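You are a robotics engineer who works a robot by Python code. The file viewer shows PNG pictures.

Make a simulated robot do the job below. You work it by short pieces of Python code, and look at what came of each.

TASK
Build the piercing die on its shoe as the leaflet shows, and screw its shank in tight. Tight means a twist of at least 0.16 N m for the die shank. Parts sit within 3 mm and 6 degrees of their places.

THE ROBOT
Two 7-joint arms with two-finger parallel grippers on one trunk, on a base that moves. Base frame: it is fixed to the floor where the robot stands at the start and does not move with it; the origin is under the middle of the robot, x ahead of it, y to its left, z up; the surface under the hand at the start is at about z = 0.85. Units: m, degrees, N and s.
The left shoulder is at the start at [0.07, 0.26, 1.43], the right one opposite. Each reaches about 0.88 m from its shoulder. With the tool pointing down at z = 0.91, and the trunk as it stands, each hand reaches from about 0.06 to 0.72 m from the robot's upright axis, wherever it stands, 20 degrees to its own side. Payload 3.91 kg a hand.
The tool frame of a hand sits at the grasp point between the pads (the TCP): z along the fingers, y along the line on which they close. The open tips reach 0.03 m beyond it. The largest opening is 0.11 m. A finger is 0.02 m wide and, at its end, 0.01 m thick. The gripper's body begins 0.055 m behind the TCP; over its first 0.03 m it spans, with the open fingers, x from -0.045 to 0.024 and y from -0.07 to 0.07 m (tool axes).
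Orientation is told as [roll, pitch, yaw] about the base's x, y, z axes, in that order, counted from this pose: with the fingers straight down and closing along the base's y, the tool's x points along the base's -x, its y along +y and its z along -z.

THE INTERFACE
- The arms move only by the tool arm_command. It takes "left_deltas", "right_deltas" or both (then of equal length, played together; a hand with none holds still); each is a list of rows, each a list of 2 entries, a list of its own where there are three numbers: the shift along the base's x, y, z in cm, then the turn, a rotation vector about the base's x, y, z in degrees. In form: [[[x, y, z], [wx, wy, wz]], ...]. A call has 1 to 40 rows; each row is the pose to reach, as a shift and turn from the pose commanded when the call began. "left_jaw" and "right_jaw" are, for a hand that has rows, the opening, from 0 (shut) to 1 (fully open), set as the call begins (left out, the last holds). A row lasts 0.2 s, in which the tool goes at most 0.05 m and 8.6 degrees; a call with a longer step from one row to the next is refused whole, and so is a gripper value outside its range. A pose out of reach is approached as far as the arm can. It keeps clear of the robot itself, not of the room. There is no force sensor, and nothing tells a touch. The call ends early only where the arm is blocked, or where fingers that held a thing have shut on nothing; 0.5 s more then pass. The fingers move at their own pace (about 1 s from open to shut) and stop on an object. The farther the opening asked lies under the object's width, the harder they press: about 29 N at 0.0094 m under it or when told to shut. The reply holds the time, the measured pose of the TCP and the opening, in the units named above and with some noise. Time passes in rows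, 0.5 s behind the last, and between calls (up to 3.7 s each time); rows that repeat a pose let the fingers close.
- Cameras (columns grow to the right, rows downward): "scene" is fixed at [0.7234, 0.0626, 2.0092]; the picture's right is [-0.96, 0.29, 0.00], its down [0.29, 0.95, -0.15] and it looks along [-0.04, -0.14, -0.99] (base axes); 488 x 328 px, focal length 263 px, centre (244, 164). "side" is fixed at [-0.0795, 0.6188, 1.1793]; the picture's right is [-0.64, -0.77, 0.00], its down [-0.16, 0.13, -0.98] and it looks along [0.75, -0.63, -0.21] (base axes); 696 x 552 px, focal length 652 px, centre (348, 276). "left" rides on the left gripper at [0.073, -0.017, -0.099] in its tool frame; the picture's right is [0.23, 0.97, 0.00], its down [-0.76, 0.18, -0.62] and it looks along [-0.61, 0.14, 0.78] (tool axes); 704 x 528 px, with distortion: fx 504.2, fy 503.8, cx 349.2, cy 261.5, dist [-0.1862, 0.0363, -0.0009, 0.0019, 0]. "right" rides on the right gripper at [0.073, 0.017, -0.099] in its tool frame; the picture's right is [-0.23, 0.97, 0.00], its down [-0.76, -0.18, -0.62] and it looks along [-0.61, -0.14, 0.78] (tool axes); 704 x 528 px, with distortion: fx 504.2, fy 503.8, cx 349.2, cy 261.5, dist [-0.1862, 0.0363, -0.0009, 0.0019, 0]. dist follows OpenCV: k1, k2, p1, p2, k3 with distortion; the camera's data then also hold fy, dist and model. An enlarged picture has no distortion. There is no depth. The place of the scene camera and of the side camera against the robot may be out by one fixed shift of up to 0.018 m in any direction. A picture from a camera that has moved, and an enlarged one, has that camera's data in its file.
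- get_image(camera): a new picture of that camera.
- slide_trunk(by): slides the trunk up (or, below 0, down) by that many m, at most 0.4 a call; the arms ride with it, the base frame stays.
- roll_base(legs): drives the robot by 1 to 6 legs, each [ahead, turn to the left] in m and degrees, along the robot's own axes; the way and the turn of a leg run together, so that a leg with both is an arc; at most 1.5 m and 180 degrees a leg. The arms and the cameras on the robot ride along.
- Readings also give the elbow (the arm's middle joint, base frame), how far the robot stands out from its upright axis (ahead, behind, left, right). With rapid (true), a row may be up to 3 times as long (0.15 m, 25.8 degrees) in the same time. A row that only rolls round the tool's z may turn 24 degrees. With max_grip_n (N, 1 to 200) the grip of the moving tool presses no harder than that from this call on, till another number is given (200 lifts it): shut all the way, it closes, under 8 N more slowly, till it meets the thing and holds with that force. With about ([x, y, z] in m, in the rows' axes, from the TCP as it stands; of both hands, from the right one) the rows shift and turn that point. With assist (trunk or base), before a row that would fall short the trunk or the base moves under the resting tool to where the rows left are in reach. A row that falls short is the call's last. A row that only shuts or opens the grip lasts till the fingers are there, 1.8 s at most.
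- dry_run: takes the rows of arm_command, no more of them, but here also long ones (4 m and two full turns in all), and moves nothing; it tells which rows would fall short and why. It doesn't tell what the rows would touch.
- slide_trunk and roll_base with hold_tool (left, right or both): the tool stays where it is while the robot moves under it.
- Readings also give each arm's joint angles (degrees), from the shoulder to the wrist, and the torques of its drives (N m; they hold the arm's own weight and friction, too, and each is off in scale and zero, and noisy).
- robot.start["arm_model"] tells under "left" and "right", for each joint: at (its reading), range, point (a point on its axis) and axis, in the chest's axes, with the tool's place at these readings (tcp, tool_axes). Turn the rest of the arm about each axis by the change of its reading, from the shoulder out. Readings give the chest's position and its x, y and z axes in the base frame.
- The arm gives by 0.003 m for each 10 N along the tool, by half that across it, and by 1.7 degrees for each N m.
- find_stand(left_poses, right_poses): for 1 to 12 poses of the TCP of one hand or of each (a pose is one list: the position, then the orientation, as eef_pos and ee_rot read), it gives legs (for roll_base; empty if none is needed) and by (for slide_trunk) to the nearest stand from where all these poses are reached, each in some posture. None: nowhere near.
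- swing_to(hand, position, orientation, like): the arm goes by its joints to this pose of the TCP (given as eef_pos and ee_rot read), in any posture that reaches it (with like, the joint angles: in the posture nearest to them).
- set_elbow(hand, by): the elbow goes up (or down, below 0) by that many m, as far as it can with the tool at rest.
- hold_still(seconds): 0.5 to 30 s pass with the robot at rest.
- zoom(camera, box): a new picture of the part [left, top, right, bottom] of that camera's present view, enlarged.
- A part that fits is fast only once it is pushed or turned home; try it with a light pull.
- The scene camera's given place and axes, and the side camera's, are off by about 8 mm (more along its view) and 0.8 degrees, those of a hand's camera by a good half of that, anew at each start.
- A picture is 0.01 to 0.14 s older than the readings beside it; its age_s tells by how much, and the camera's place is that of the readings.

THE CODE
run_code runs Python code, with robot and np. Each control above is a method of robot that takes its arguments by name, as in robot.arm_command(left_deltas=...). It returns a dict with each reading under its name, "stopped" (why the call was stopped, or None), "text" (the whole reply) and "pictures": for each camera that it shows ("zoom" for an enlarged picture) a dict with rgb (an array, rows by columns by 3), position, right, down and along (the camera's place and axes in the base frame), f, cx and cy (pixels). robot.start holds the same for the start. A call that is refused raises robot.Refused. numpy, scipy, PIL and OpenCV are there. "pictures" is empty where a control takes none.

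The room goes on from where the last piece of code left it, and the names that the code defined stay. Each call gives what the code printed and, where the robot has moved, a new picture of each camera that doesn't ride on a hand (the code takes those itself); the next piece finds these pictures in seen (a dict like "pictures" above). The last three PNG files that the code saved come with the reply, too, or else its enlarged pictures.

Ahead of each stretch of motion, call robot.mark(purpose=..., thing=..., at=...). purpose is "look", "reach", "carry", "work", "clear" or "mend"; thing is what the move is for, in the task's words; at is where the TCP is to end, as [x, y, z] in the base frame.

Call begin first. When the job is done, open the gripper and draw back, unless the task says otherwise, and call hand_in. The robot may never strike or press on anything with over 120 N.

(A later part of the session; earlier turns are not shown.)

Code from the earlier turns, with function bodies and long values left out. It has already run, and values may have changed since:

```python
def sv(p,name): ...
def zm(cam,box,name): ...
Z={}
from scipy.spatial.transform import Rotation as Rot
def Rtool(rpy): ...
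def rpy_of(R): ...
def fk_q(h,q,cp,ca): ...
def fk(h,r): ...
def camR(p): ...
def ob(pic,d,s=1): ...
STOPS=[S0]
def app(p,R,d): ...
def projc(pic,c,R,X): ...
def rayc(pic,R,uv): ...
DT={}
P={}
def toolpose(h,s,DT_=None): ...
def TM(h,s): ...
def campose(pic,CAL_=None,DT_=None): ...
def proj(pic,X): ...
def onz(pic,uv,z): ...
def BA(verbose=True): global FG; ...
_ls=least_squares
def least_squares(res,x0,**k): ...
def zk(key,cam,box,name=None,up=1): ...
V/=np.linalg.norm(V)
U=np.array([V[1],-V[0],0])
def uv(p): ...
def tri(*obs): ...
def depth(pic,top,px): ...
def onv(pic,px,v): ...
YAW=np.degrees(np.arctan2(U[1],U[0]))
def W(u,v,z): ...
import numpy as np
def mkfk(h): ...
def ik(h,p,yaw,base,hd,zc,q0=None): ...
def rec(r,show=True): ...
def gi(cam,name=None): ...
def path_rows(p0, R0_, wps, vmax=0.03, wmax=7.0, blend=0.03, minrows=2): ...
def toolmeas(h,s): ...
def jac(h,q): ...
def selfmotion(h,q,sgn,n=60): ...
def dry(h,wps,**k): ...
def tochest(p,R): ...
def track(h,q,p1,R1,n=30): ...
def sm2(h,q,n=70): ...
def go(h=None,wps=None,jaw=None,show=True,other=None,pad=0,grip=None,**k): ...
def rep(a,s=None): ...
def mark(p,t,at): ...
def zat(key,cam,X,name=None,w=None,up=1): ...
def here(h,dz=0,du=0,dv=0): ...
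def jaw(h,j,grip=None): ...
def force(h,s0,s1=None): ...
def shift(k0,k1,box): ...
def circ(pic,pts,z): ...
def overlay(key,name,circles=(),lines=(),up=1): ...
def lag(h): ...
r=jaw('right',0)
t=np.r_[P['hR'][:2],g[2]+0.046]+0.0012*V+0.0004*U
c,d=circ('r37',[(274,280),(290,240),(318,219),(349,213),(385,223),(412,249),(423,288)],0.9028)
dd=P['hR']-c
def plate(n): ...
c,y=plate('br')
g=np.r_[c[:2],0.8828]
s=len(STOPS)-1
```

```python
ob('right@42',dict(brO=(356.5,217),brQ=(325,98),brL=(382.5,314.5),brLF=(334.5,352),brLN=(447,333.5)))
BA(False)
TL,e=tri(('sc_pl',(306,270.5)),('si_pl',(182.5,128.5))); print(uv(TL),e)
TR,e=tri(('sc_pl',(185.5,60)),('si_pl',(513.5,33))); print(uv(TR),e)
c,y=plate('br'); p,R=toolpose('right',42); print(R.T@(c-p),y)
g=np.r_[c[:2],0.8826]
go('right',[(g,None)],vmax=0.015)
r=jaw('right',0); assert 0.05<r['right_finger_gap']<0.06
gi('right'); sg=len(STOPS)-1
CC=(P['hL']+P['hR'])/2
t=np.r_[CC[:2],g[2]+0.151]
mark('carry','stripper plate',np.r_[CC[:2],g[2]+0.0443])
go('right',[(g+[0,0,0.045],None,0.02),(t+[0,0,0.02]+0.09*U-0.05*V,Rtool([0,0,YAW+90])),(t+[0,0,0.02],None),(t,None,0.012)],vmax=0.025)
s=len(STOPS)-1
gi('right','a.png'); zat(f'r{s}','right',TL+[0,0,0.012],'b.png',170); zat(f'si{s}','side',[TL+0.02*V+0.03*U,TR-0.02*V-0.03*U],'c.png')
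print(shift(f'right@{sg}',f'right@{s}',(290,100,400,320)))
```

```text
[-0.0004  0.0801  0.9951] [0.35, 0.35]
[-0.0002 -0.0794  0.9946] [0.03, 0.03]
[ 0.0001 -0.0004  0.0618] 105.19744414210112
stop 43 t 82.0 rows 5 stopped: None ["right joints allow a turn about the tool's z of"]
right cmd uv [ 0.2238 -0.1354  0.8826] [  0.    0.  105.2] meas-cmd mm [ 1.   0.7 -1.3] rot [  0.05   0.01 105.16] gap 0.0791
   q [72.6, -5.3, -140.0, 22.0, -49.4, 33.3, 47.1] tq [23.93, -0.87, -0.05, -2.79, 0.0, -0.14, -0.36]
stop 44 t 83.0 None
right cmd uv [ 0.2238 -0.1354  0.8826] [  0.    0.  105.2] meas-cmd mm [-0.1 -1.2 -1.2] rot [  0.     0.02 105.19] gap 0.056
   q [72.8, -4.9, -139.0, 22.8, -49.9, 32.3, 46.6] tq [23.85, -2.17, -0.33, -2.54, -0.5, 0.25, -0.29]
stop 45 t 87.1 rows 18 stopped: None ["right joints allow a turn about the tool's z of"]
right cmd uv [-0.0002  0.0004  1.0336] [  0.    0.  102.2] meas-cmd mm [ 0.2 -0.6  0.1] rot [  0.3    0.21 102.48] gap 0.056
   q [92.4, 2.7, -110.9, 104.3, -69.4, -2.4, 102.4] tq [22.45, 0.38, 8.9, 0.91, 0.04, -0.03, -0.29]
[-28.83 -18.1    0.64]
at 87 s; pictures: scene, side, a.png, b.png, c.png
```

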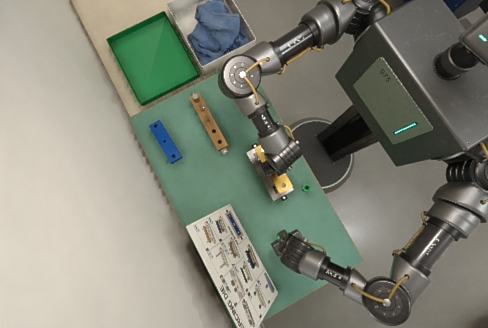

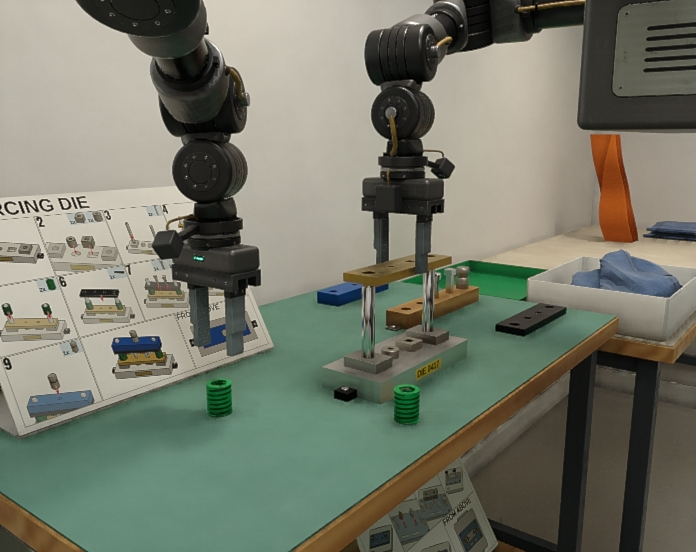

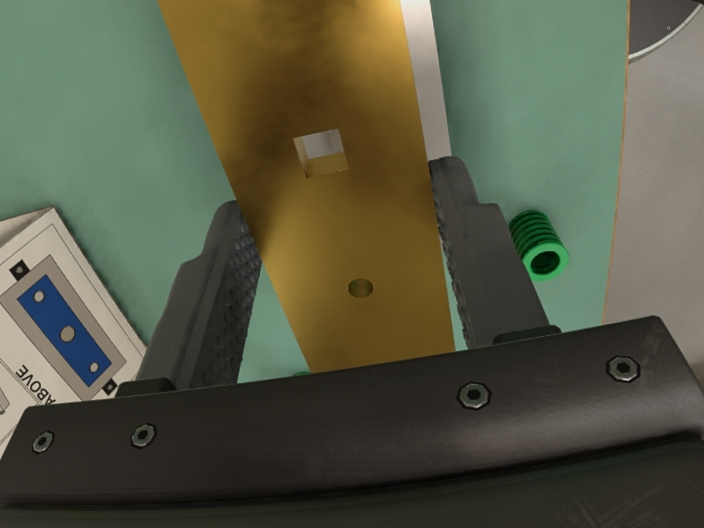

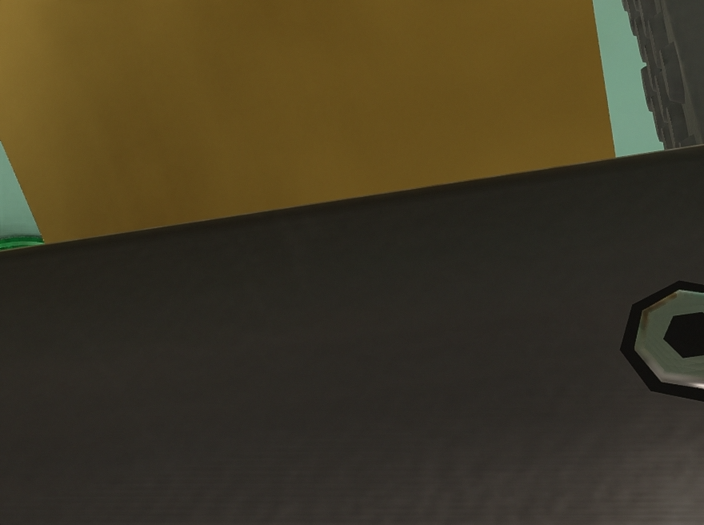

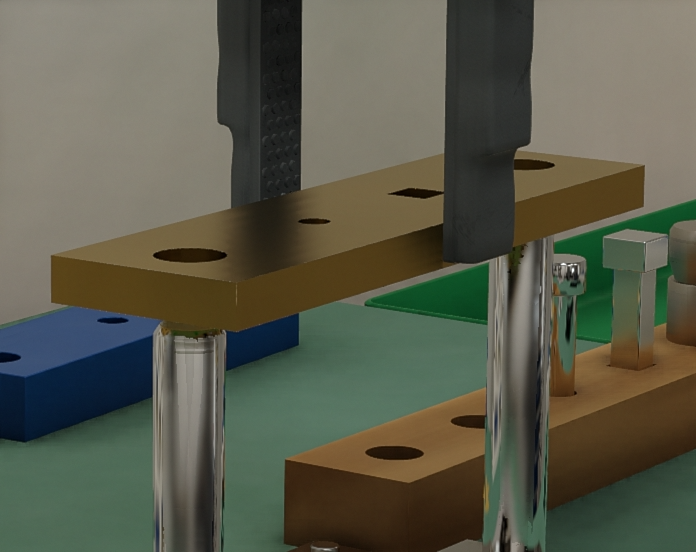

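```python
zat('sc45','scene',[TL,TR],'b.png',up=2)
zk('r45','right',[230,100,590,370],'a.png')
```

```text
at 87 s; pictures: b.png, a.png
```

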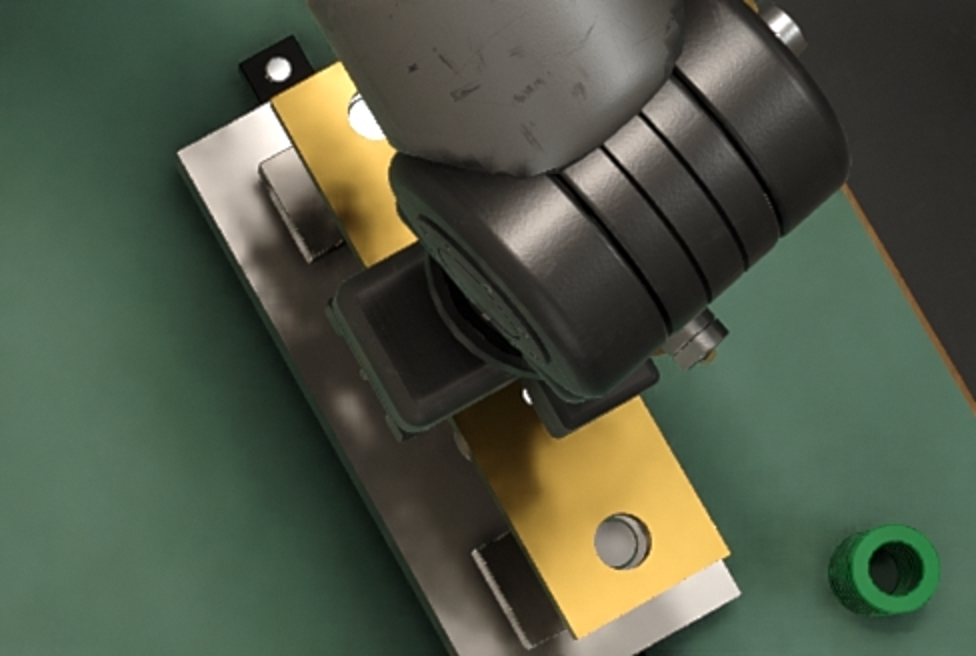

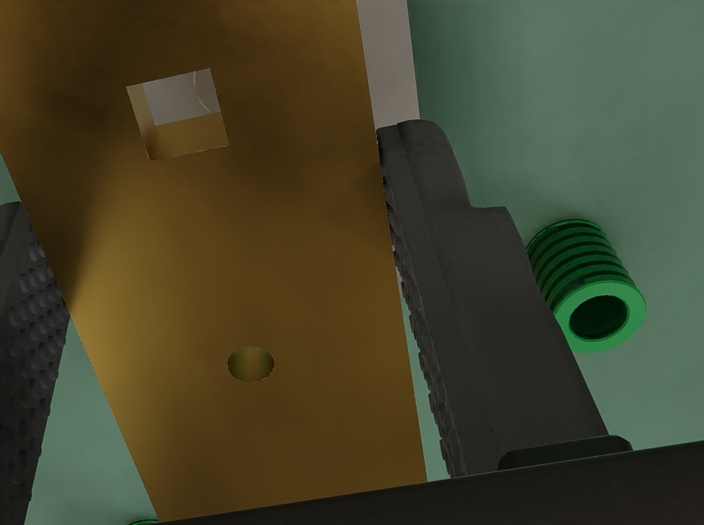

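```python
PM={'L':(0,.08),'R':(0,-.08),'O':(0,.025),'Q':(0,-.025),'C':(0,0),'LF':(.0279,.0997),'LN':(-.0279,.0997),'RF':(.0279,-.0997),'RN':(-.0279,-.0997)}
BUV=np.array([U,V,[0,0,1]]).T
def fitplate(obs,z0):
    def pt(x,n): return W(*x[:3])+BUV@Rot.from_rotvec(x[3:]).apply(np.r_[PM[n],0])
    def res(x): return np.concatenate([(proj(k,pt(x,n))-np.array(px)/(2 if Z[k]['cam']=='scene' else 1))*{'scene':2,'side':1,'right':0.3,'left':0.3}[Z[k]['cam']] for k,d in obs.items() for n,px in d.items()])
    s=_ls(res,[0,0,z0,0,0,0],x_scale=0.001); print('center',s.x[:3],'rot uvz deg',np.degrees(s.x[3:]).round(2),'res',np.abs(s.fun).max().round(1))
    print('L',uv(pt(s.x,'L')),'R',uv(pt(s.x,'R'))); return s.x
x=fitplate({'si45':dict(LF=(51,256),LN=(237,282),RN=(645,166),L=(190,255),O=(314,221),Q=(417,193)),'sc45':dict(L=(622.5,541),LF=(578,639),LN=(731,553),RF=(271,100)),'r45':dict(O=(251,363.5),Q=(179.5,116.5))},1.012)
print(uv(TL),uv(TR))
```

```text
center [-0.0004  0.0014  1.0129] rot uvz deg [-0.01  0.57  0.29] res 1.5
L [-0.0008  0.0814  1.0129] R [-0.     -0.0786  1.0129]
[-0.0004  0.0801  0.9951] [-0.0002 -0.0794  0.9946]
at 87 s; pictures: none, as the robot has not moved
```

```python
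dd=0.0001*U-0.0010*V
go('right',[(here('right',-0.003)+dd,-0.25,0.003),(here('right',-0.016)+dd,None,0.005)]); F=force('right',45)
s=len(STOPS)-1; zat(f'si{s}','side',[TL+0.02*V+0.03*U,TR-0.02*V-0.03*U],'b.png'); sh=shift('si45',f'si{s}',(40,245,150,315)); sh2=shift('si45',f'si{s}',(560,155,655,215)); print(sh,sh2)
assert lag('right')<0.002 and F[2]>-6
go('right',[(here('right',-0.03),None,0.012)]); F=force('right',45)
assert lag('right')<0.002 and F[2]>-6
go('right',[(here('right',-0.055),None,0.015),(here('right',-0.063),None,0.005)]); F=force('right',45)
s=len(STOPS)-1; zat(f'si{s}','side',[TL+0.02*V+0.03*U,TR-0.02*V-0.03*U,P['hL']-[0,0,.015]],'c.png')
```

```text
stop 46 t 88.6 rows 6 stopped: None ["right joints allow a turn about the tool's z of"]
right cmd uv [-0.0001 -0.0006  1.0176] [  0.     0.   101.95] meas-cmd mm [ 1.1 -1.5 -0.4] rot [  0.02  -0.21 101.94] gap 0.056
   q [90.5, 3.1, -111.8, 103.4, -68.4, -4.5, 101.5] tq [22.96, 1.11, 8.06, 1.36, 0.1, -0.08, -0.28]
force by hand (u,v,z) N [-0.5 -2.2  0.3] Nm [ 0.59 -0.11 -0.01]
[232.87 206.73   0.86] [ 1.14 58.19  0.79]
stop 47 t 90.0 rows 5 stopped: None ["right joints allow a turn about the tool's z of"]
right cmd uv [-0.0001 -0.0006  0.9876] [  0.     0.   101.95] meas-cmd mm [ 1.3 -1.2 -0.4] rot [  0.22  -0.26 102.1 ] gap 0.056
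   q [87.3, 2.3, -114.3, 100.0, -66.1, -6.6, 98.9] tq [22.78, 1.73, 7.38, 1.59, -0.19, -0.27, -0.22]
force by hand (u,v,z) N [-1.2 -4.  -0.2] Nm [ 0.8  -0.46 -0.07]
stop 48 t 91.7 rows 7 stopped: None ["right joints allow a turn about the tool's z of"]
right cmd uv [-0.0001 -0.0006  0.9246] [  0.     0.   101.95] meas-cmd mm [ 0.6 -0.4  2.4] rot [ -0.08  -0.1  102.04] gap 0.056
   q [81.2, 0.7, -118.8, 93.0, -61.4, -10.3, 94.0] tq [20.53, -1.01, 6.62, 3.46, 0.22, -0.03, -0.27]
force by hand (u,v,z) N [-7.  -1.3 -2.3] Nm [ 0.44 -1.3   0.  ]
at 92 s; pictures: scene, side, b.png, c.png
```

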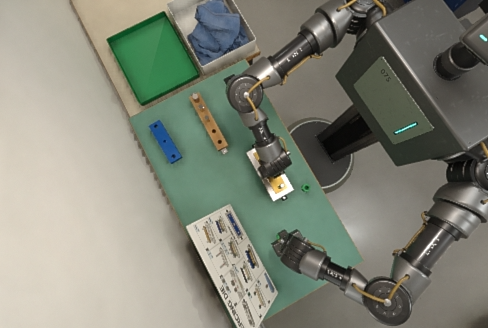

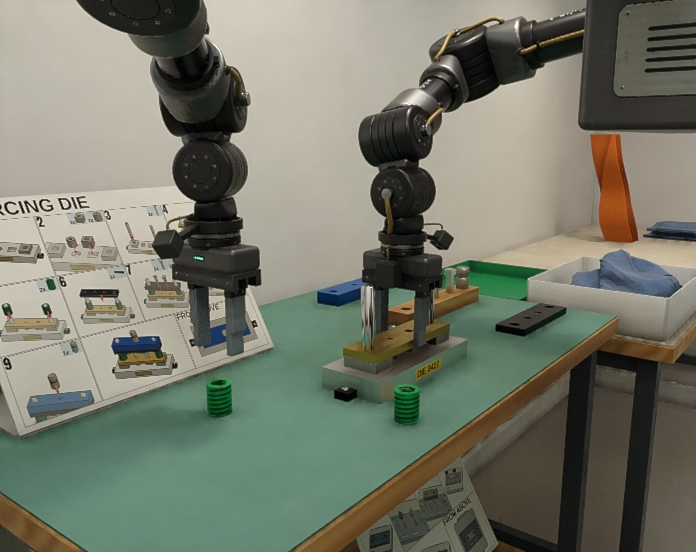

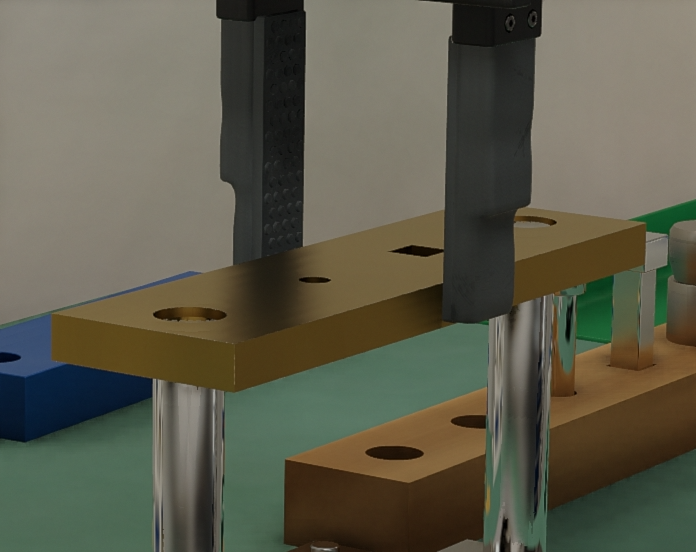

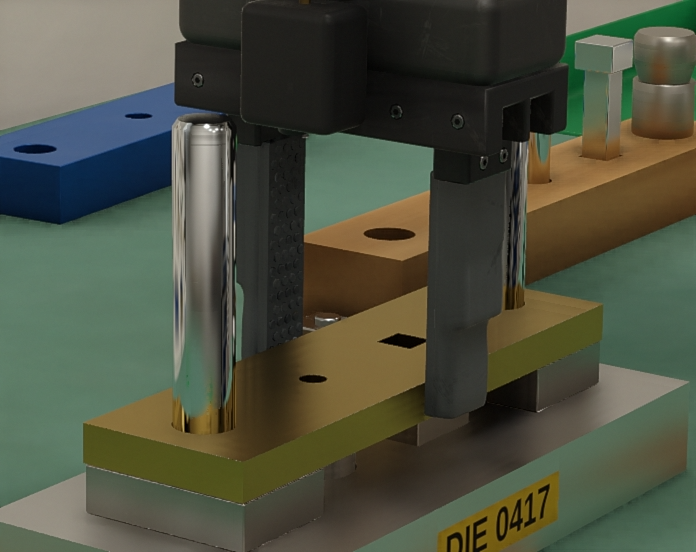

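```python
cb,yb=plate('bk'); print(uv(cb),yb)
mark('clear','stripper plate',np.r_[cb[:2],0.93])
jaw('right',0.72)
g=np.r_[P['sp2'][:2],0.9005]
go('right',[(here('right',0.135),None),(W(-0.02,-0.15,1.06),None),(np.r_[cb[:2],0.925],Rtool([0,0,yb]))])
s=len(STOPS)-1; sbk=s
gi('right','a.png'); print([(n,proj(f'right@{s}',P[n]).round(1)) for n in('bkO','bkQ','bkL','bkLF','bkLN')])
zat(f'l{s}','left',P['sp2'],'b.png',200); print(proj(f'l{s}',P['sp2']))
zat(f'si{s}','side',[TL+0.02*V+0.03*U,TR-0.02*V-0.03*U,P['hL']-[0,0,.015]],'c.png')
```

```text
[-0.052  -0.3794  0.8631] 101.1705493016234
stop 49 t 92.5 None
right cmd uv [-0.0001 -0.0006  0.9246] [  0.     0.   101.95] meas-cmd mm [0.6 0.3 0.2] rot [ -0.09  -0.2  102.01] gap 0.079
   q [80.9, 0.6, -118.8, 92.7, -61.3, -10.5, 93.9] tq [19.67, 0.65, 5.06, 2.51, -0.02, -0.06, -0.33]
stop 50 t 97.1 rows 20 stopped: None ["right joints allow a turn about the tool's z of"]
right cmd uv [-0.052  -0.3794  0.925 ] [  0.     0.   101.17] meas-cmd mm [ 0.2 -2.8  0.2] rot [  0.38   0.05 101.11] gap 0.079
   q [81.9, 60.2, -124.3, 113.3, -52.7, -18.8, 51.0] tq [13.67, 2.53, 3.1, 3.31, -0.12, -0.17, -0.34]
[('bkO', array([325.5, 104.5])), ('bkQ', array([356.9, 221.6])), ('bkL', array([383. , 318.3])), ('bkLF', array([335.6, 354.8])), ('bkLN', array([446.1, 336.1]))]
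[352.0745 271.5016]
at 97 s; pictures: scene, side, a.png, b.png, c.png
```

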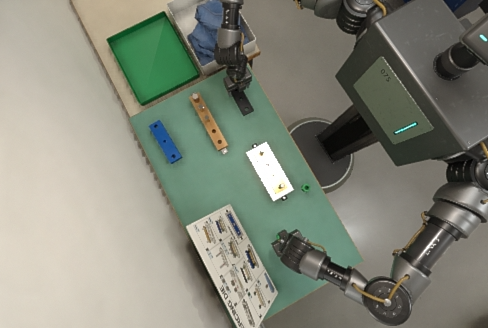

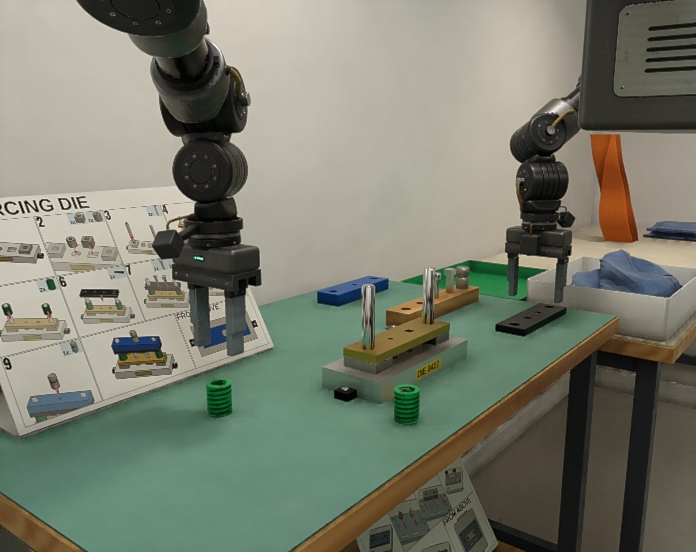

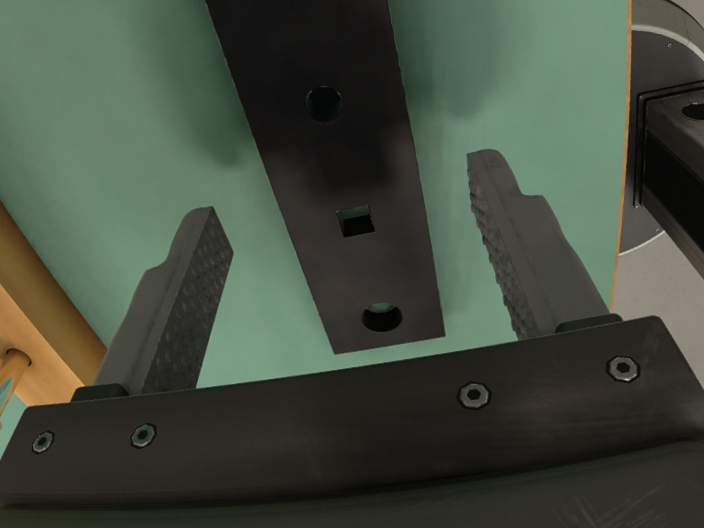

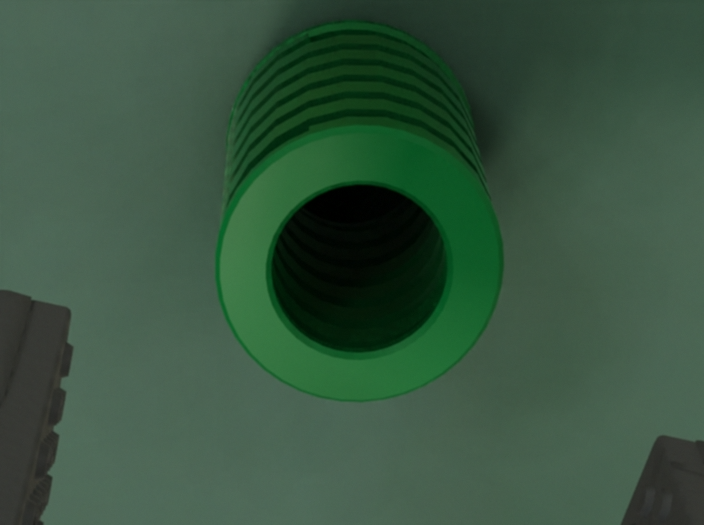

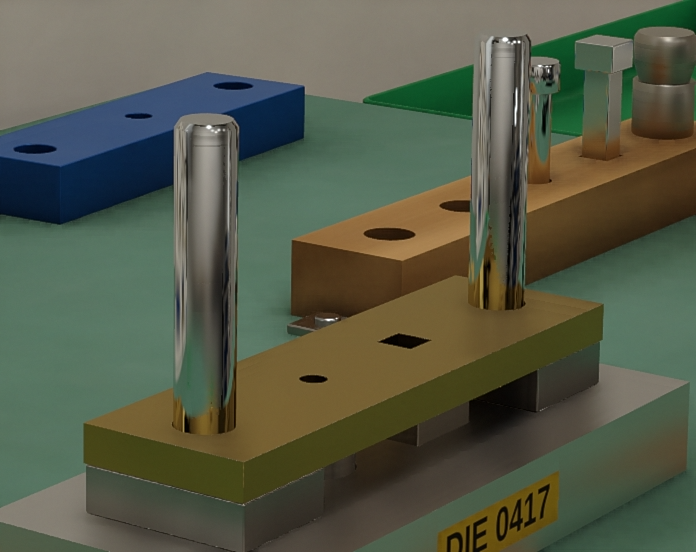

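```python
ob('l50',dict(sp2=(359.5,272))); ob('right@50',dict(bkO=(324,104),bkQ=(355.5,221.5),bkL=(382,318),bkLF=(334.5,354.5),bkLN=(445,336)))
BA(False); print(DT[('left',50)],uv(P['sp2']))
zat('sc_pl2','scene',[TL,TR],'a.png',up=2)
g=np.r_[P['sp2'][:2],0.9005]
mark('reach','spring',g)
go('left',[(g,None)],vmax=0.02)
r=jaw('left',0); assert 0.027<r['left_finger_gap']<0.036
t=np.r_[TL[:2],g[2]+0.150]
mark('carry','spring',np.r_[TL[:2],g[2]+0.056])
go('left',[(g+[0,0,0.04],None),(t+[0,0,0.02]+0.03*U+0.06*V,None),(t+[0,0,0.02],None),(t,None,0.012)])
s=len(STOPS)-1
zat(f'l{s}','left',TL+[0,0,0.02],'b.png',300); zat(f'si{s}','side',TL+[0,0,0.01],'c.png')
```

```text
[-0.0001 -0.0005  0.      0.0006 -0.0001  0.    ] [0.0965 0.2661 0.8891]
stop 51 t 98.5 rows 5 stopped: None ["left joints allow a turn about the tool's z of"]
left cmd uv [0.0965 0.2661 0.9005] [  0.    0.  -77.8] meas-cmd mm [-0.7 -0.2 -1.4] rot [ -0.01   0.18 -77.99] gap 0.0505
   q [77.7, 23.7, -115.3, 78.6, -58.4, -5.4, 53.8] tq [21.49, 0.84, 7.21, 0.63, 0.24, -0.61, -0.07]
stop 52 t 99.5 None
left cmd uv [0.0965 0.2661 0.9005] [  0.    0.  -77.8] meas-cmd mm [-0.4  0.1 -1.6] rot [ -0.     0.12 -77.97] gap 0.0314
   q [77.7, 23.7, -115.3, 78.5, -58.4, -5.4, 53.8] tq [20.99, -0.04, 7.17, -0.08, 0.07, -0.53, -0.17]
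stop 53 t 102.7 rows 14 stopped: None ["left joints allow a turn about the tool's z of"]
left cmd uv [-0.0004  0.0801  1.0505] [  0.    0.  -77.8] meas-cmd mm [-0.6 -0.4 -1.7] rot [ -0.02   0.08 -77.99] gap 0.0314
   q [94.8, 5.1, -111.2, 107.3, -68.8, -1.4, 98.9] tq [19.98, 0.39, 8.33, 0.36, 0.25, -0.55, -0.08]
at 103 s; pictures: scene, side, a.png, b.png, c.png
```

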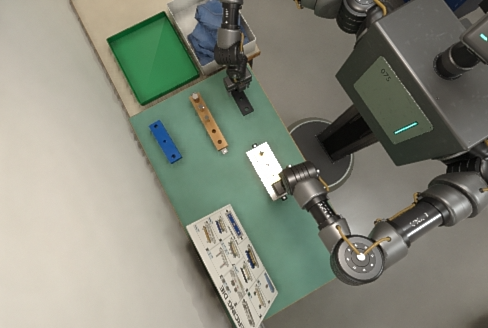

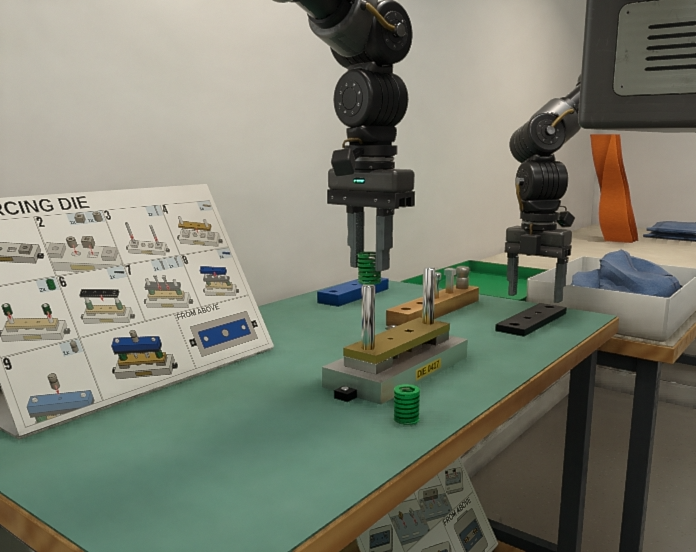

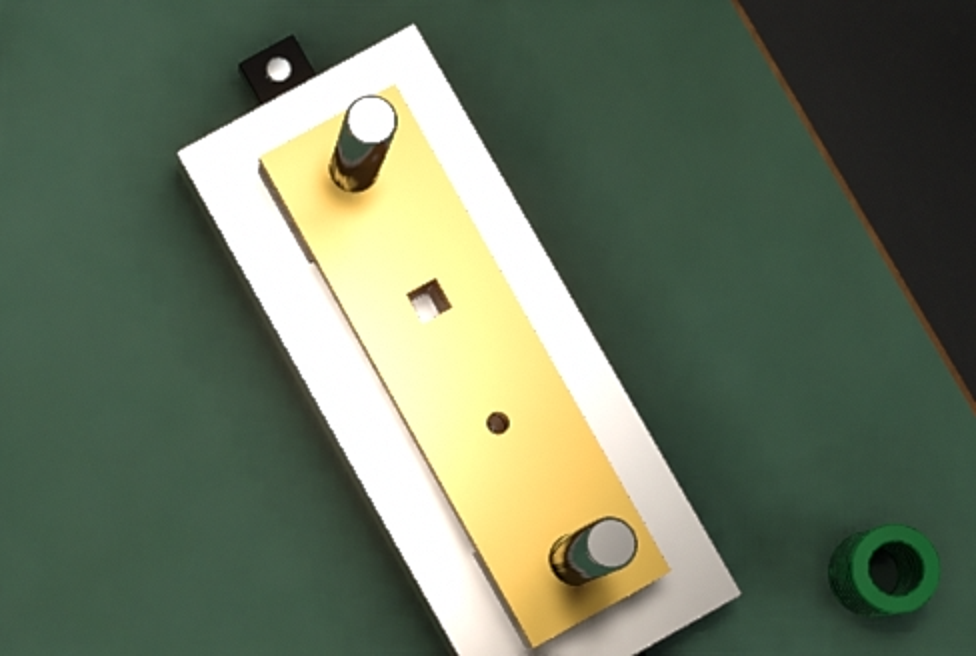

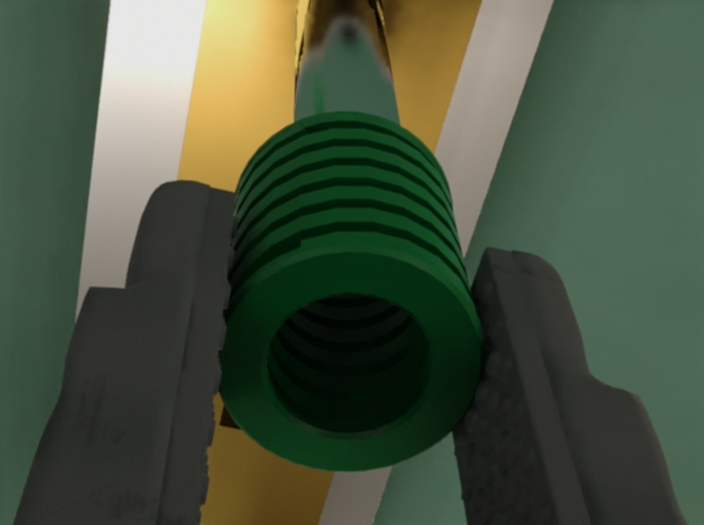

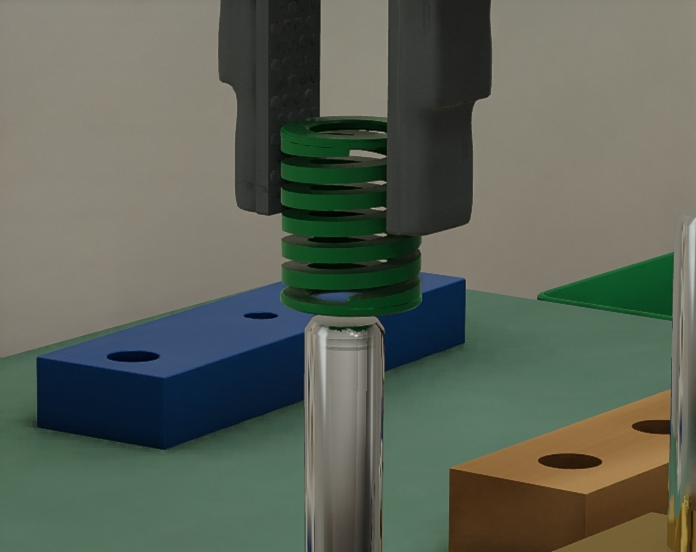

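```python
c,d=circ('l53',[(235,190),(275,131),(345,111),(410,132),(450,185)],1.0002); print(uv(c),d,proj('si53',c))
print('top',uv(tri(('l53',(348,369)),('si53',(351,128)))[0]))
print('pillar',uv(onv('l53',(347,120),0.0801)),uv(TL),proj('si53',TL)); rep('left')
```

```text
[-0.0013  0.0805  1.0002] 0.032124388161719 [349.7701 298.9416]
top [-0.0014  0.0805  1.0393]
pillar [0.0004 0.0801 0.9612] [-0.0004  0.0801  0.9951] [347.2538 320.0665]
left cmd uv [-0.0004  0.0801  1.0505] [  0.    0.  -77.8] meas-cmd mm [-0.7 -0.3 -1.5] rot [ -0.02   0.08 -77.99] gap 0.0314
   q [94.8, 5.1, -111.2, 107.3, -68.8, -1.4, 98.9] tq [19.98, 0.39, 8.33, 0.36, 0.25, -0.55, -0.08]
at 103 s; pictures: none, as the robot has not moved
```

```python
dd=0.0015*U+0.0002*V
go('left',[(here('left',-0.002)+dd,None,0.002),(here('left',-0.016)+dd,None,0.005)]); F=force('left',53)
s=len(STOPS)-1; zat(f'si{s}','side',TL+[0,0,0.01],'b.png')
assert lag('left')<0.001 and F[2]>-8
go('left',[(here('left',-0.07),None,0.015),(here('left',-0.079),None,0.005)]); F=force('left',53)
s=len(STOPS)-1; zat(f'si{s}','side',TL+[0,0,-0.045],'c.png')
```

```text
stop 54 t 104.3 rows 6 stopped: None ["left joints allow a turn about the tool's z of"]
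left cmd uv [0.0011 0.0803 1.0345] [  0.    0.  -77.8] meas-cmd mm [ 0.2  0.8 -0.8] rot [ -0.     0.19 -78.  ] gap 0.0314
   q [93.1, 4.9, -112.2, 105.7, -68.2, -2.8, 97.5] tq [20.04, 0.41, 8.41, 0.44, 0.26, -0.55, -0.08]
force by hand (u,v,z) N [-0.2  0.1  0.3] Nm [-0.04 -0.04 -0.  ]
stop 55 t 106.0 rows 8 stopped: None ["left joints allow a turn about the tool's z of"]
left cmd uv [0.0011 0.0803 0.9555] [  0.    0.  -77.8] meas-cmd mm [0.2 0.2 0.5] rot [ -0.02   0.16 -77.9 ] gap 0.0314
   q [84.1, 3.5, -116.6, 97.3, -64.0, -9.1, 91.0] tq [18.51, -1.21, 7.18, 0.15, 0.49, -0.71, -0.17]
force by hand (u,v,z) N [ 0.3 -3.2 -5.4] Nm [ 0.6  -0.11 -0.1 ]
at 106 s; pictures: scene, side, b.png, c.png
```

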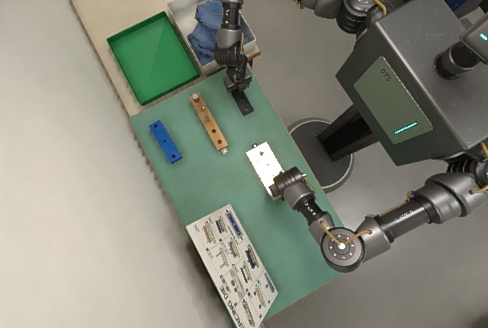

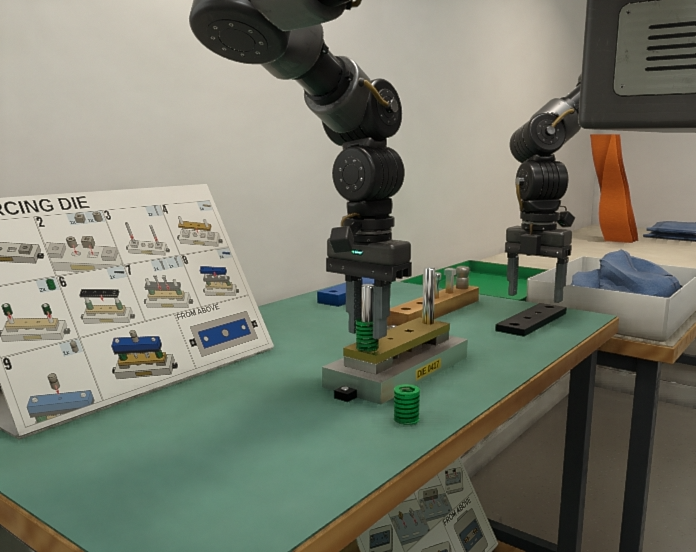

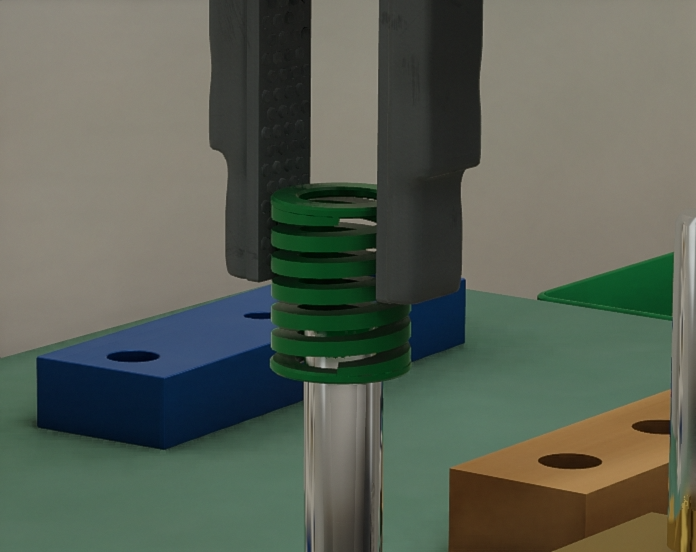

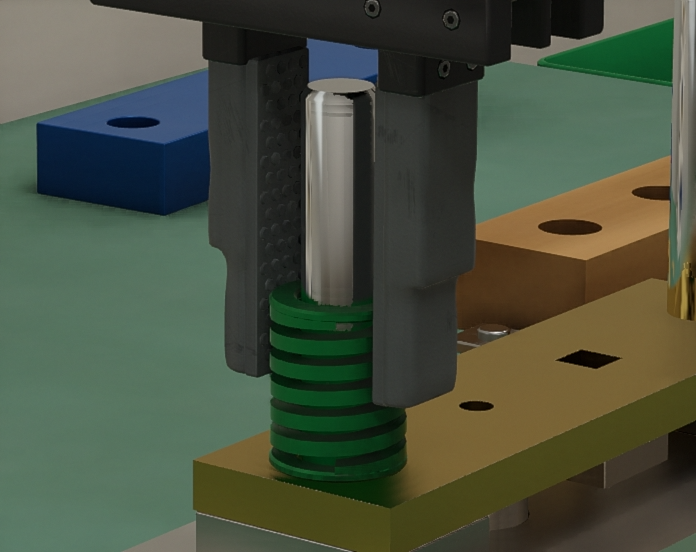

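```python
mark('clear','spring',here('left',0.09))
jaw('left',0.48)
g=np.r_[P['sp1'][:2],0.9005]
mark('reach','spring',g)
go('left',[(here('left',0.1),None),(g+[0,0,0.13],None),(g+[0,0,0.035],None,0.025)])
s=len(STOPS)-1
zat(f'l{s}','left',P['sp1'],'b.png',240); print(proj(f'l{s}',P['sp1']))
zat(f'si{s}','side',TL+[0,0,-0.045],'c.png')
```

```text
stop 56 t 106.6 None
left cmd uv [0.0011 0.0803 0.9555] [  0.    0.  -77.8] meas-cmd mm [-0.2  0.6 -2.1] rot [ -0.03   0.16 -77.94] gap 0.0532
   q [83.9, 3.5, -116.7, 97.3, -63.9, -9.3, 90.9] tq [19.86, -0.34, 7.77, 1.16, 0.19, -0.54, -0.09]
stop 57 t 109.7 rows 13 stopped: None ["left joints allow a turn about the tool's z of"]
left cmd uv [-0.1017  0.1384  0.9355] [  0.    0.  -77.8] meas-cmd mm [-0.4  0.4 -0.6] rot [ -0.03   0.2  -77.9 ] gap 0.0532
   q [79.2, 10.1, -120.4, 119.1, -66.2, -24.5, 104.6] tq [17.57, -1.06, 6.55, 2.68, 0.3, -0.48, -0.08]
[350.8643 269.5174]
at 110 s; pictures: scene, side, b.png, c.png
```

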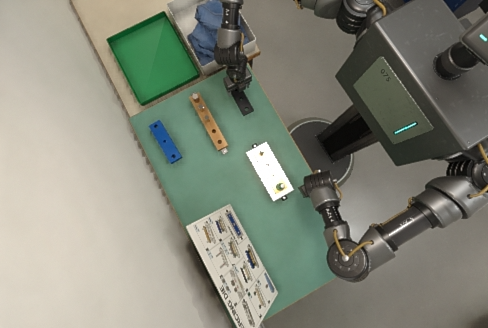

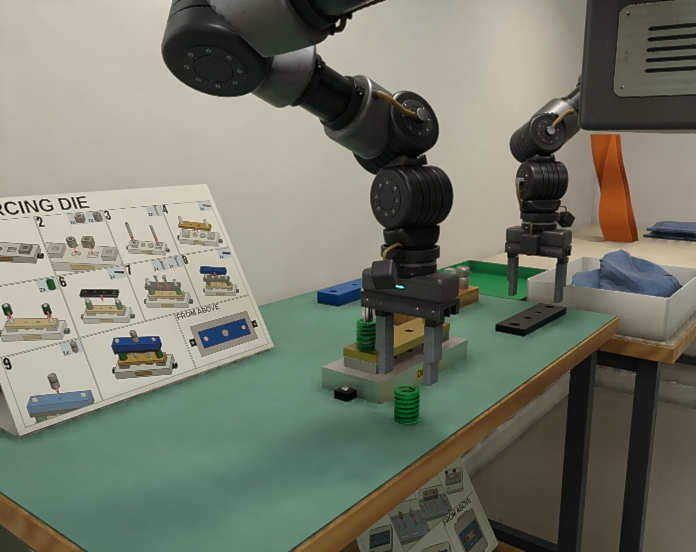

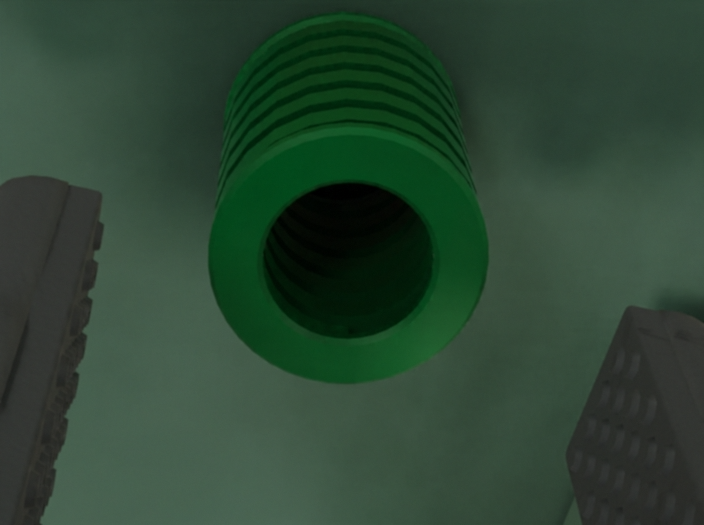

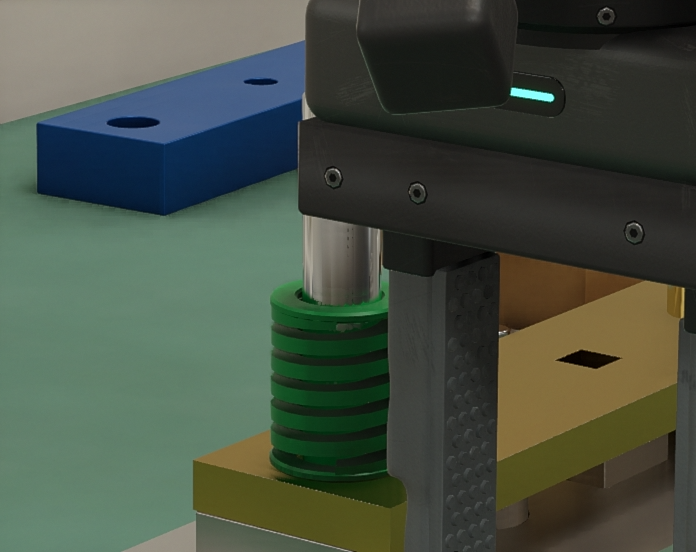

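```python
ob('l57',dict(sp1=(348,265))); BA(False); print(DT[('left',57)],uv(P['sp1']))
TR,e=tri(('sc_pl2',(185.5,60)),('si50',(504,35))); print(uv(TR),e)
g=np.r_[P['sp1'][:2],0.9005]
go('left',[(g,None)],vmax=0.02)
r=jaw('left',0); assert 0.027<r['left_finger_gap']<0.036
t=np.r_[TR[:2],g[2]+0.150]+0.0005*U
mark('carry','spring',np.r_[TR[:2],g[2]+0.056])
go('left',[(g+[0,0,0.09],None),(t+[0,0,0.02]-0.06*U+0.09*V,None),(t+[0,0,0.02],None),(t,None,0.012)])
s=len(STOPS)-1
zat(f'l{s}','left',TR+[0,0,0.02],'b.png',300); zat(f'si{s}','side',TR+[0,0,0.01],'c.png')
```

```text
[-0.0002  0.0002 -0.0001 -0.0002 -0.0001  0.    ] [-0.1018  0.1386  0.889 ]
[-0.0003 -0.0794  0.9943] [0.1, 0.1]
stop 58 t 110.9 rows 4 stopped: None ["left joints allow a turn about the tool's z of"]
left cmd uv [-0.1018  0.1386  0.9005] [  0.    0.  -77.8] meas-cmd mm [ 0.4  0.1 -1.5] rot [ -0.02   0.19 -78.  ] gap 0.0532
   q [74.7, 10.3, -121.8, 113.5, -63.5, -27.1, 98.9] tq [16.69, -1.02, 6.52, 2.7, 0.28, -0.59, -0.14]
stop 59 t 111.7 None
left cmd uv [-0.1018  0.1386  0.9005] [  0.    0.  -77.8] meas-cmd mm [ 0.3  0.1 -1.9] rot [ -0.03   0.2  -78.  ] gap 0.0309
   q [74.6, 10.3, -121.8, 113.4, -63.5, -27.1, 98.8] tq [17.17, -0.76, 6.77, 2.32, 0.3, -0.53, -0.15]
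stop 60 t 115.1 rows 15 stopped: None ["left joints allow a turn about the tool's z of"]
left cmd uv [ 0.0002 -0.0794  1.0505] [  0.    0.  -77.8] meas-cmd mm [-0.1 -0.4  0.4] rot [  0.03  -0.01 -77.88] gap 0.0309
   q [95.1, -19.1, -111.9, 81.4, -67.3, 8.3, 99.2] tq [18.47, 1.4, 7.9, -0.84, 0.24, -0.58, -0.06]
at 115 s; pictures: scene, side, b.png, c.png
```

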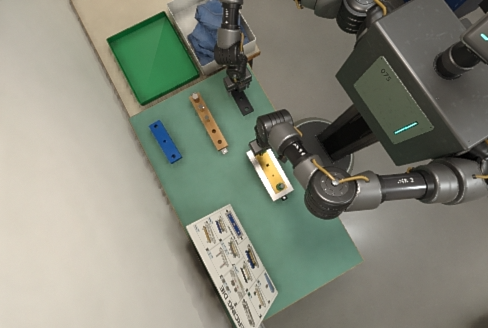

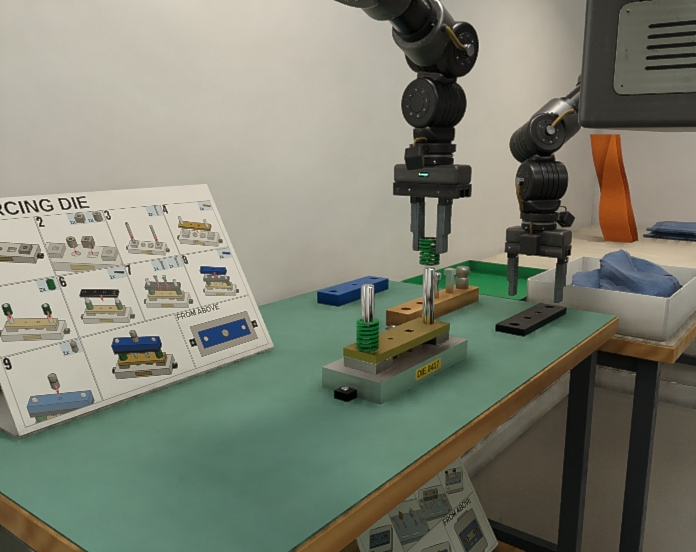

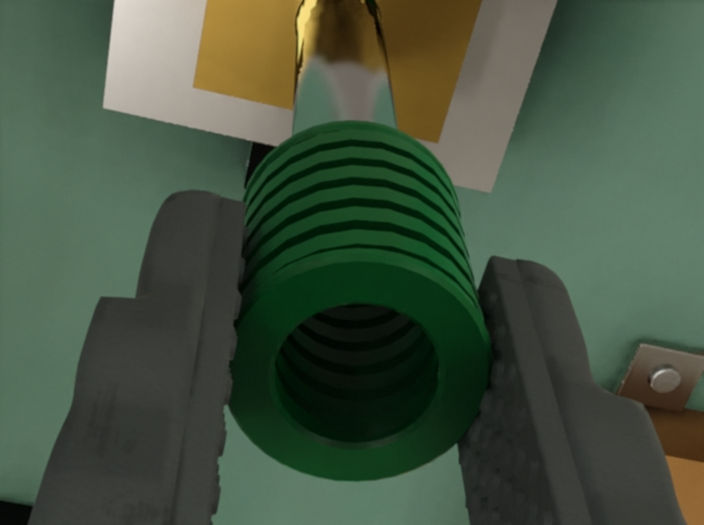

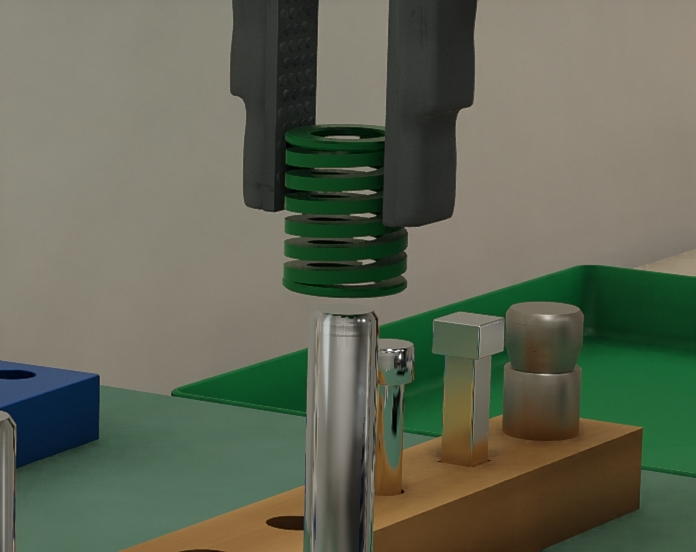

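```python
ob('l60',dict(shRN=(103,108),shRF=(491,193))); BA(False)
top=tri(('l60',(357,378)),('si60',(347,133)))[0]
c,d=circ('l60',[(244,200),(284,140),(354,120),(419,141),(459,197)],top[2]-0.039); pl=onv('l60',(344.5,128),-0.0794); print(uv(top),uv(c),d,uv(pl))
du=uv(pl)[0]-uv(c)[0]; dv=0.5*(uv(TR)[1]-uv(c)[1])+0.5*(-du*0.86/0.51); print(du,dv); assert abs(du)<0.0015 and abs(dv)<0.0015
dd=(du-0.0003)*U+(dv-0.0003)*V; drop=top[2]-0.9458+0.0015
go('left',[(here('left',-0.003)+dd,None,0.003),(here('left',-0.018)+dd,None,0.005)]); F=force('left',60)
s=len(STOPS)-1; zat(f'si{s}','side',TR+[0,0,0.01],'b.png')
assert lag('left')<0.002 and F[2]>-8
go('left',[(here('left',-drop+0.027),None,0.015),(here('left',-drop+0.018),None,0.005)]); F=force('left',60)
s=len(STOPS)-1; zat(f'si{s}','side',TR+[0,0,-0.045],'c.png')
```

```text
[-0.     -0.0787  1.0409] [-0.     -0.0786  1.0019] 0.031921631034154706 [-0.0001 -0.0794  0.9626]
-7.374844593439355e-05 -0.00035509239883272357
stop 61 t 116.7 rows 6 stopped: None ["left joints allow a turn about the tool's z of"]
left cmd uv [-0.0002 -0.0801  1.0325] [  0.    0.  -77.8] meas-cmd mm [ 0.  -0.9 -0.5] rot [  0.08   0.1  -77.89] gap 0.0309
   q [93.0, -19.7, -113.4, 79.9, -66.5, 6.9, 98.4] tq [18.45, 0.16, 7.65, -1.25, 0.32, -0.45, -0.13]
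force by hand (u,v,z) N [ 0.8 -2.8 -0.7] Nm [ 0.68  0.23 -0.07]
stop 62 t 118.6 rows 8 stopped: None ["left joints allow a turn about the tool's z of"]
left cmd uv [-0.0002 -0.0801  0.9539] [  0.    0.  -77.8] meas-cmd mm [-0.1 -0.4  1.6] rot [  0.04   0.1  -77.91] gap 0.0309
   q [82.6, -21.0, -117.0, 71.0, -64.9, 1.2, 91.8] tq [17.4, -2.1, 6.84, -0.4, 0.63, -0.43, -0.16]
force by hand (u,v,z) N [-1.4 -5.5 -3.4] Nm [ 1.12 -0.17 -0.12]
at 119 s; pictures: scene, side, b.png, c.png
```

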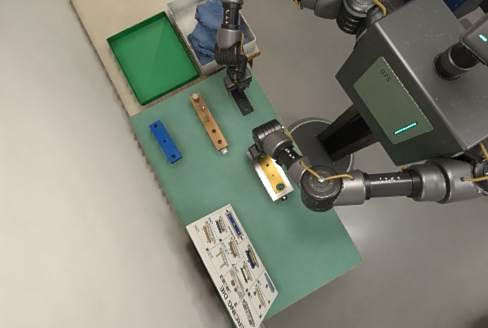

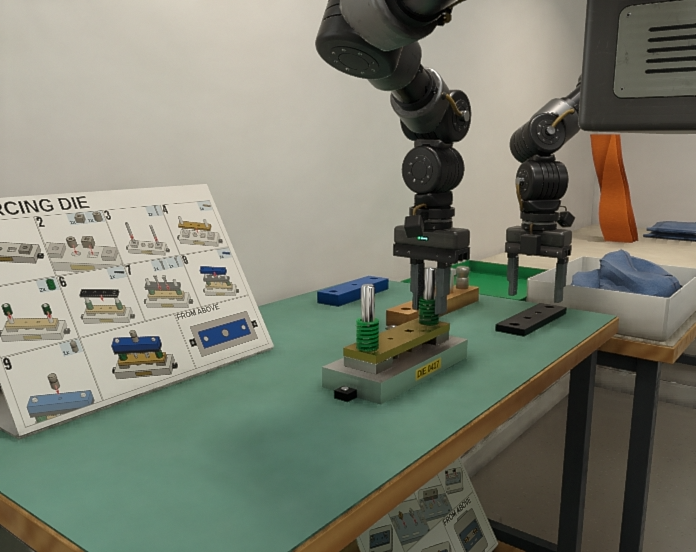

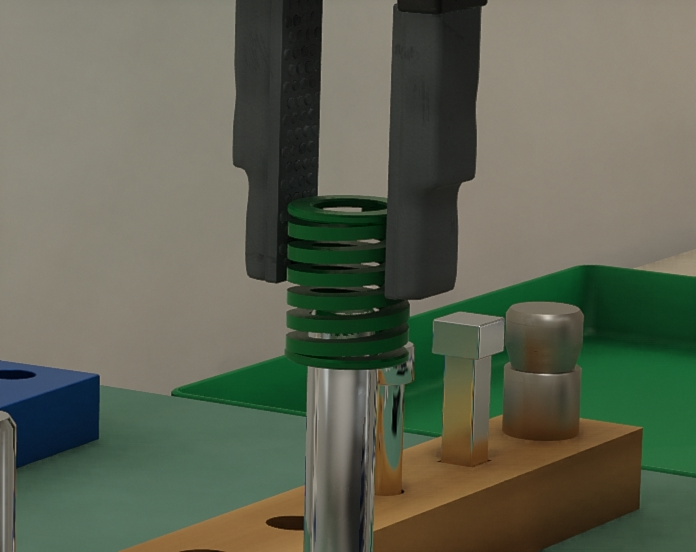

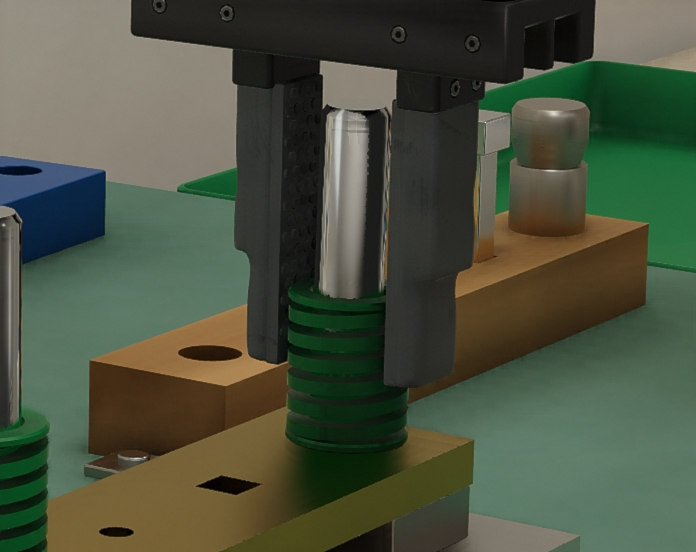

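```python
park=W(0.08,0.30,1.06)
mark('clear','spring',park)
jaw('left',0.48)
cb,yb=plate('bk'); g=np.r_[cb[:2],0.8832]+0.0008*V
go('left',[(here('left',0.11),None),(park,None)],other=([(g,Rtool([0,0,yb]),0.01)],None))
s=len(STOPS)-1
gi('right','a.png'); p,R=toolmeas('right',s); print(R.T@(cb-p),[(n,proj(f'right@{s}',P[n]).round(1)) for n in('bkO','bkQ')])
zat('sc_pl3','scene',[TL,TR],'b.png',up=2); zat('si_pl3','side',[TL,TR,P['hL']],'c.png')
t=np.r_[CC[:2],g[2]+0.151]; dy=YAW+270-yb
dry('right',[(g+[0,0,0.05],0),(g+[0,0,0.17]+0.03*U+0.04*V,dy*0.25),(t+[0,0,0.02],dy),(t,None,0.012),(t-[0,0,0.055],None)],vmax=0.03,wmax=8);
```

```text
stop 63 t 119.7 None
left cmd uv [-0.0002 -0.0801  0.9539] [  0.    0.  -77.8] meas-cmd mm [-0.9 -0.1 -0. ] rot [  0.05   0.1  -77.91] gap 0.0526
   q [82.5, -21.0, -117.1, 71.0, -64.8, 1.1, 91.8] tq [17.86, -2.42, 7.29, -0.63, 0.23, -0.43, -0.16]
stop 64 t 123.9 rows 19 stopped: None ["left joints allow a turn about the tool's z of", "right joints allow a turn about the tool's z of"]
left cmd uv [0.08 0.3  1.06] [  0.    0.  -77.8] meas-cmd mm [-0.   1.6 -0.4] rot [ -0.05   0.01 -77.9 ] gap 0.0526
   q [100.0, 32.9, -119.3, 101.1, -65.2, 3.9, 64.8] tq [21.05, -1.08, 7.68, -0.32, 0.12, -0.56, -0.11]
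right cmd uv [-0.052  -0.3787  0.8832] [  0.     0.   101.17] meas-cmd mm [ 0.7 -0.2  0. ] rot [  0.34   0.04 101.1 ] gap 0.079
   q [73.7, 57.9, -121.0, 107.3, -48.6, -20.4, 47.2] tq [13.69, 3.38, 3.64, 3.47, -0.06, 0.03, -0.28]
[0.001  0.0007 0.0197] [('bkO', array([321.1, 146.9])), ('bkQ', array([360.5, 283.8]))]
30 every row is in reach
at 124 s; pictures: scene, side, a.png, b.png, c.png
```

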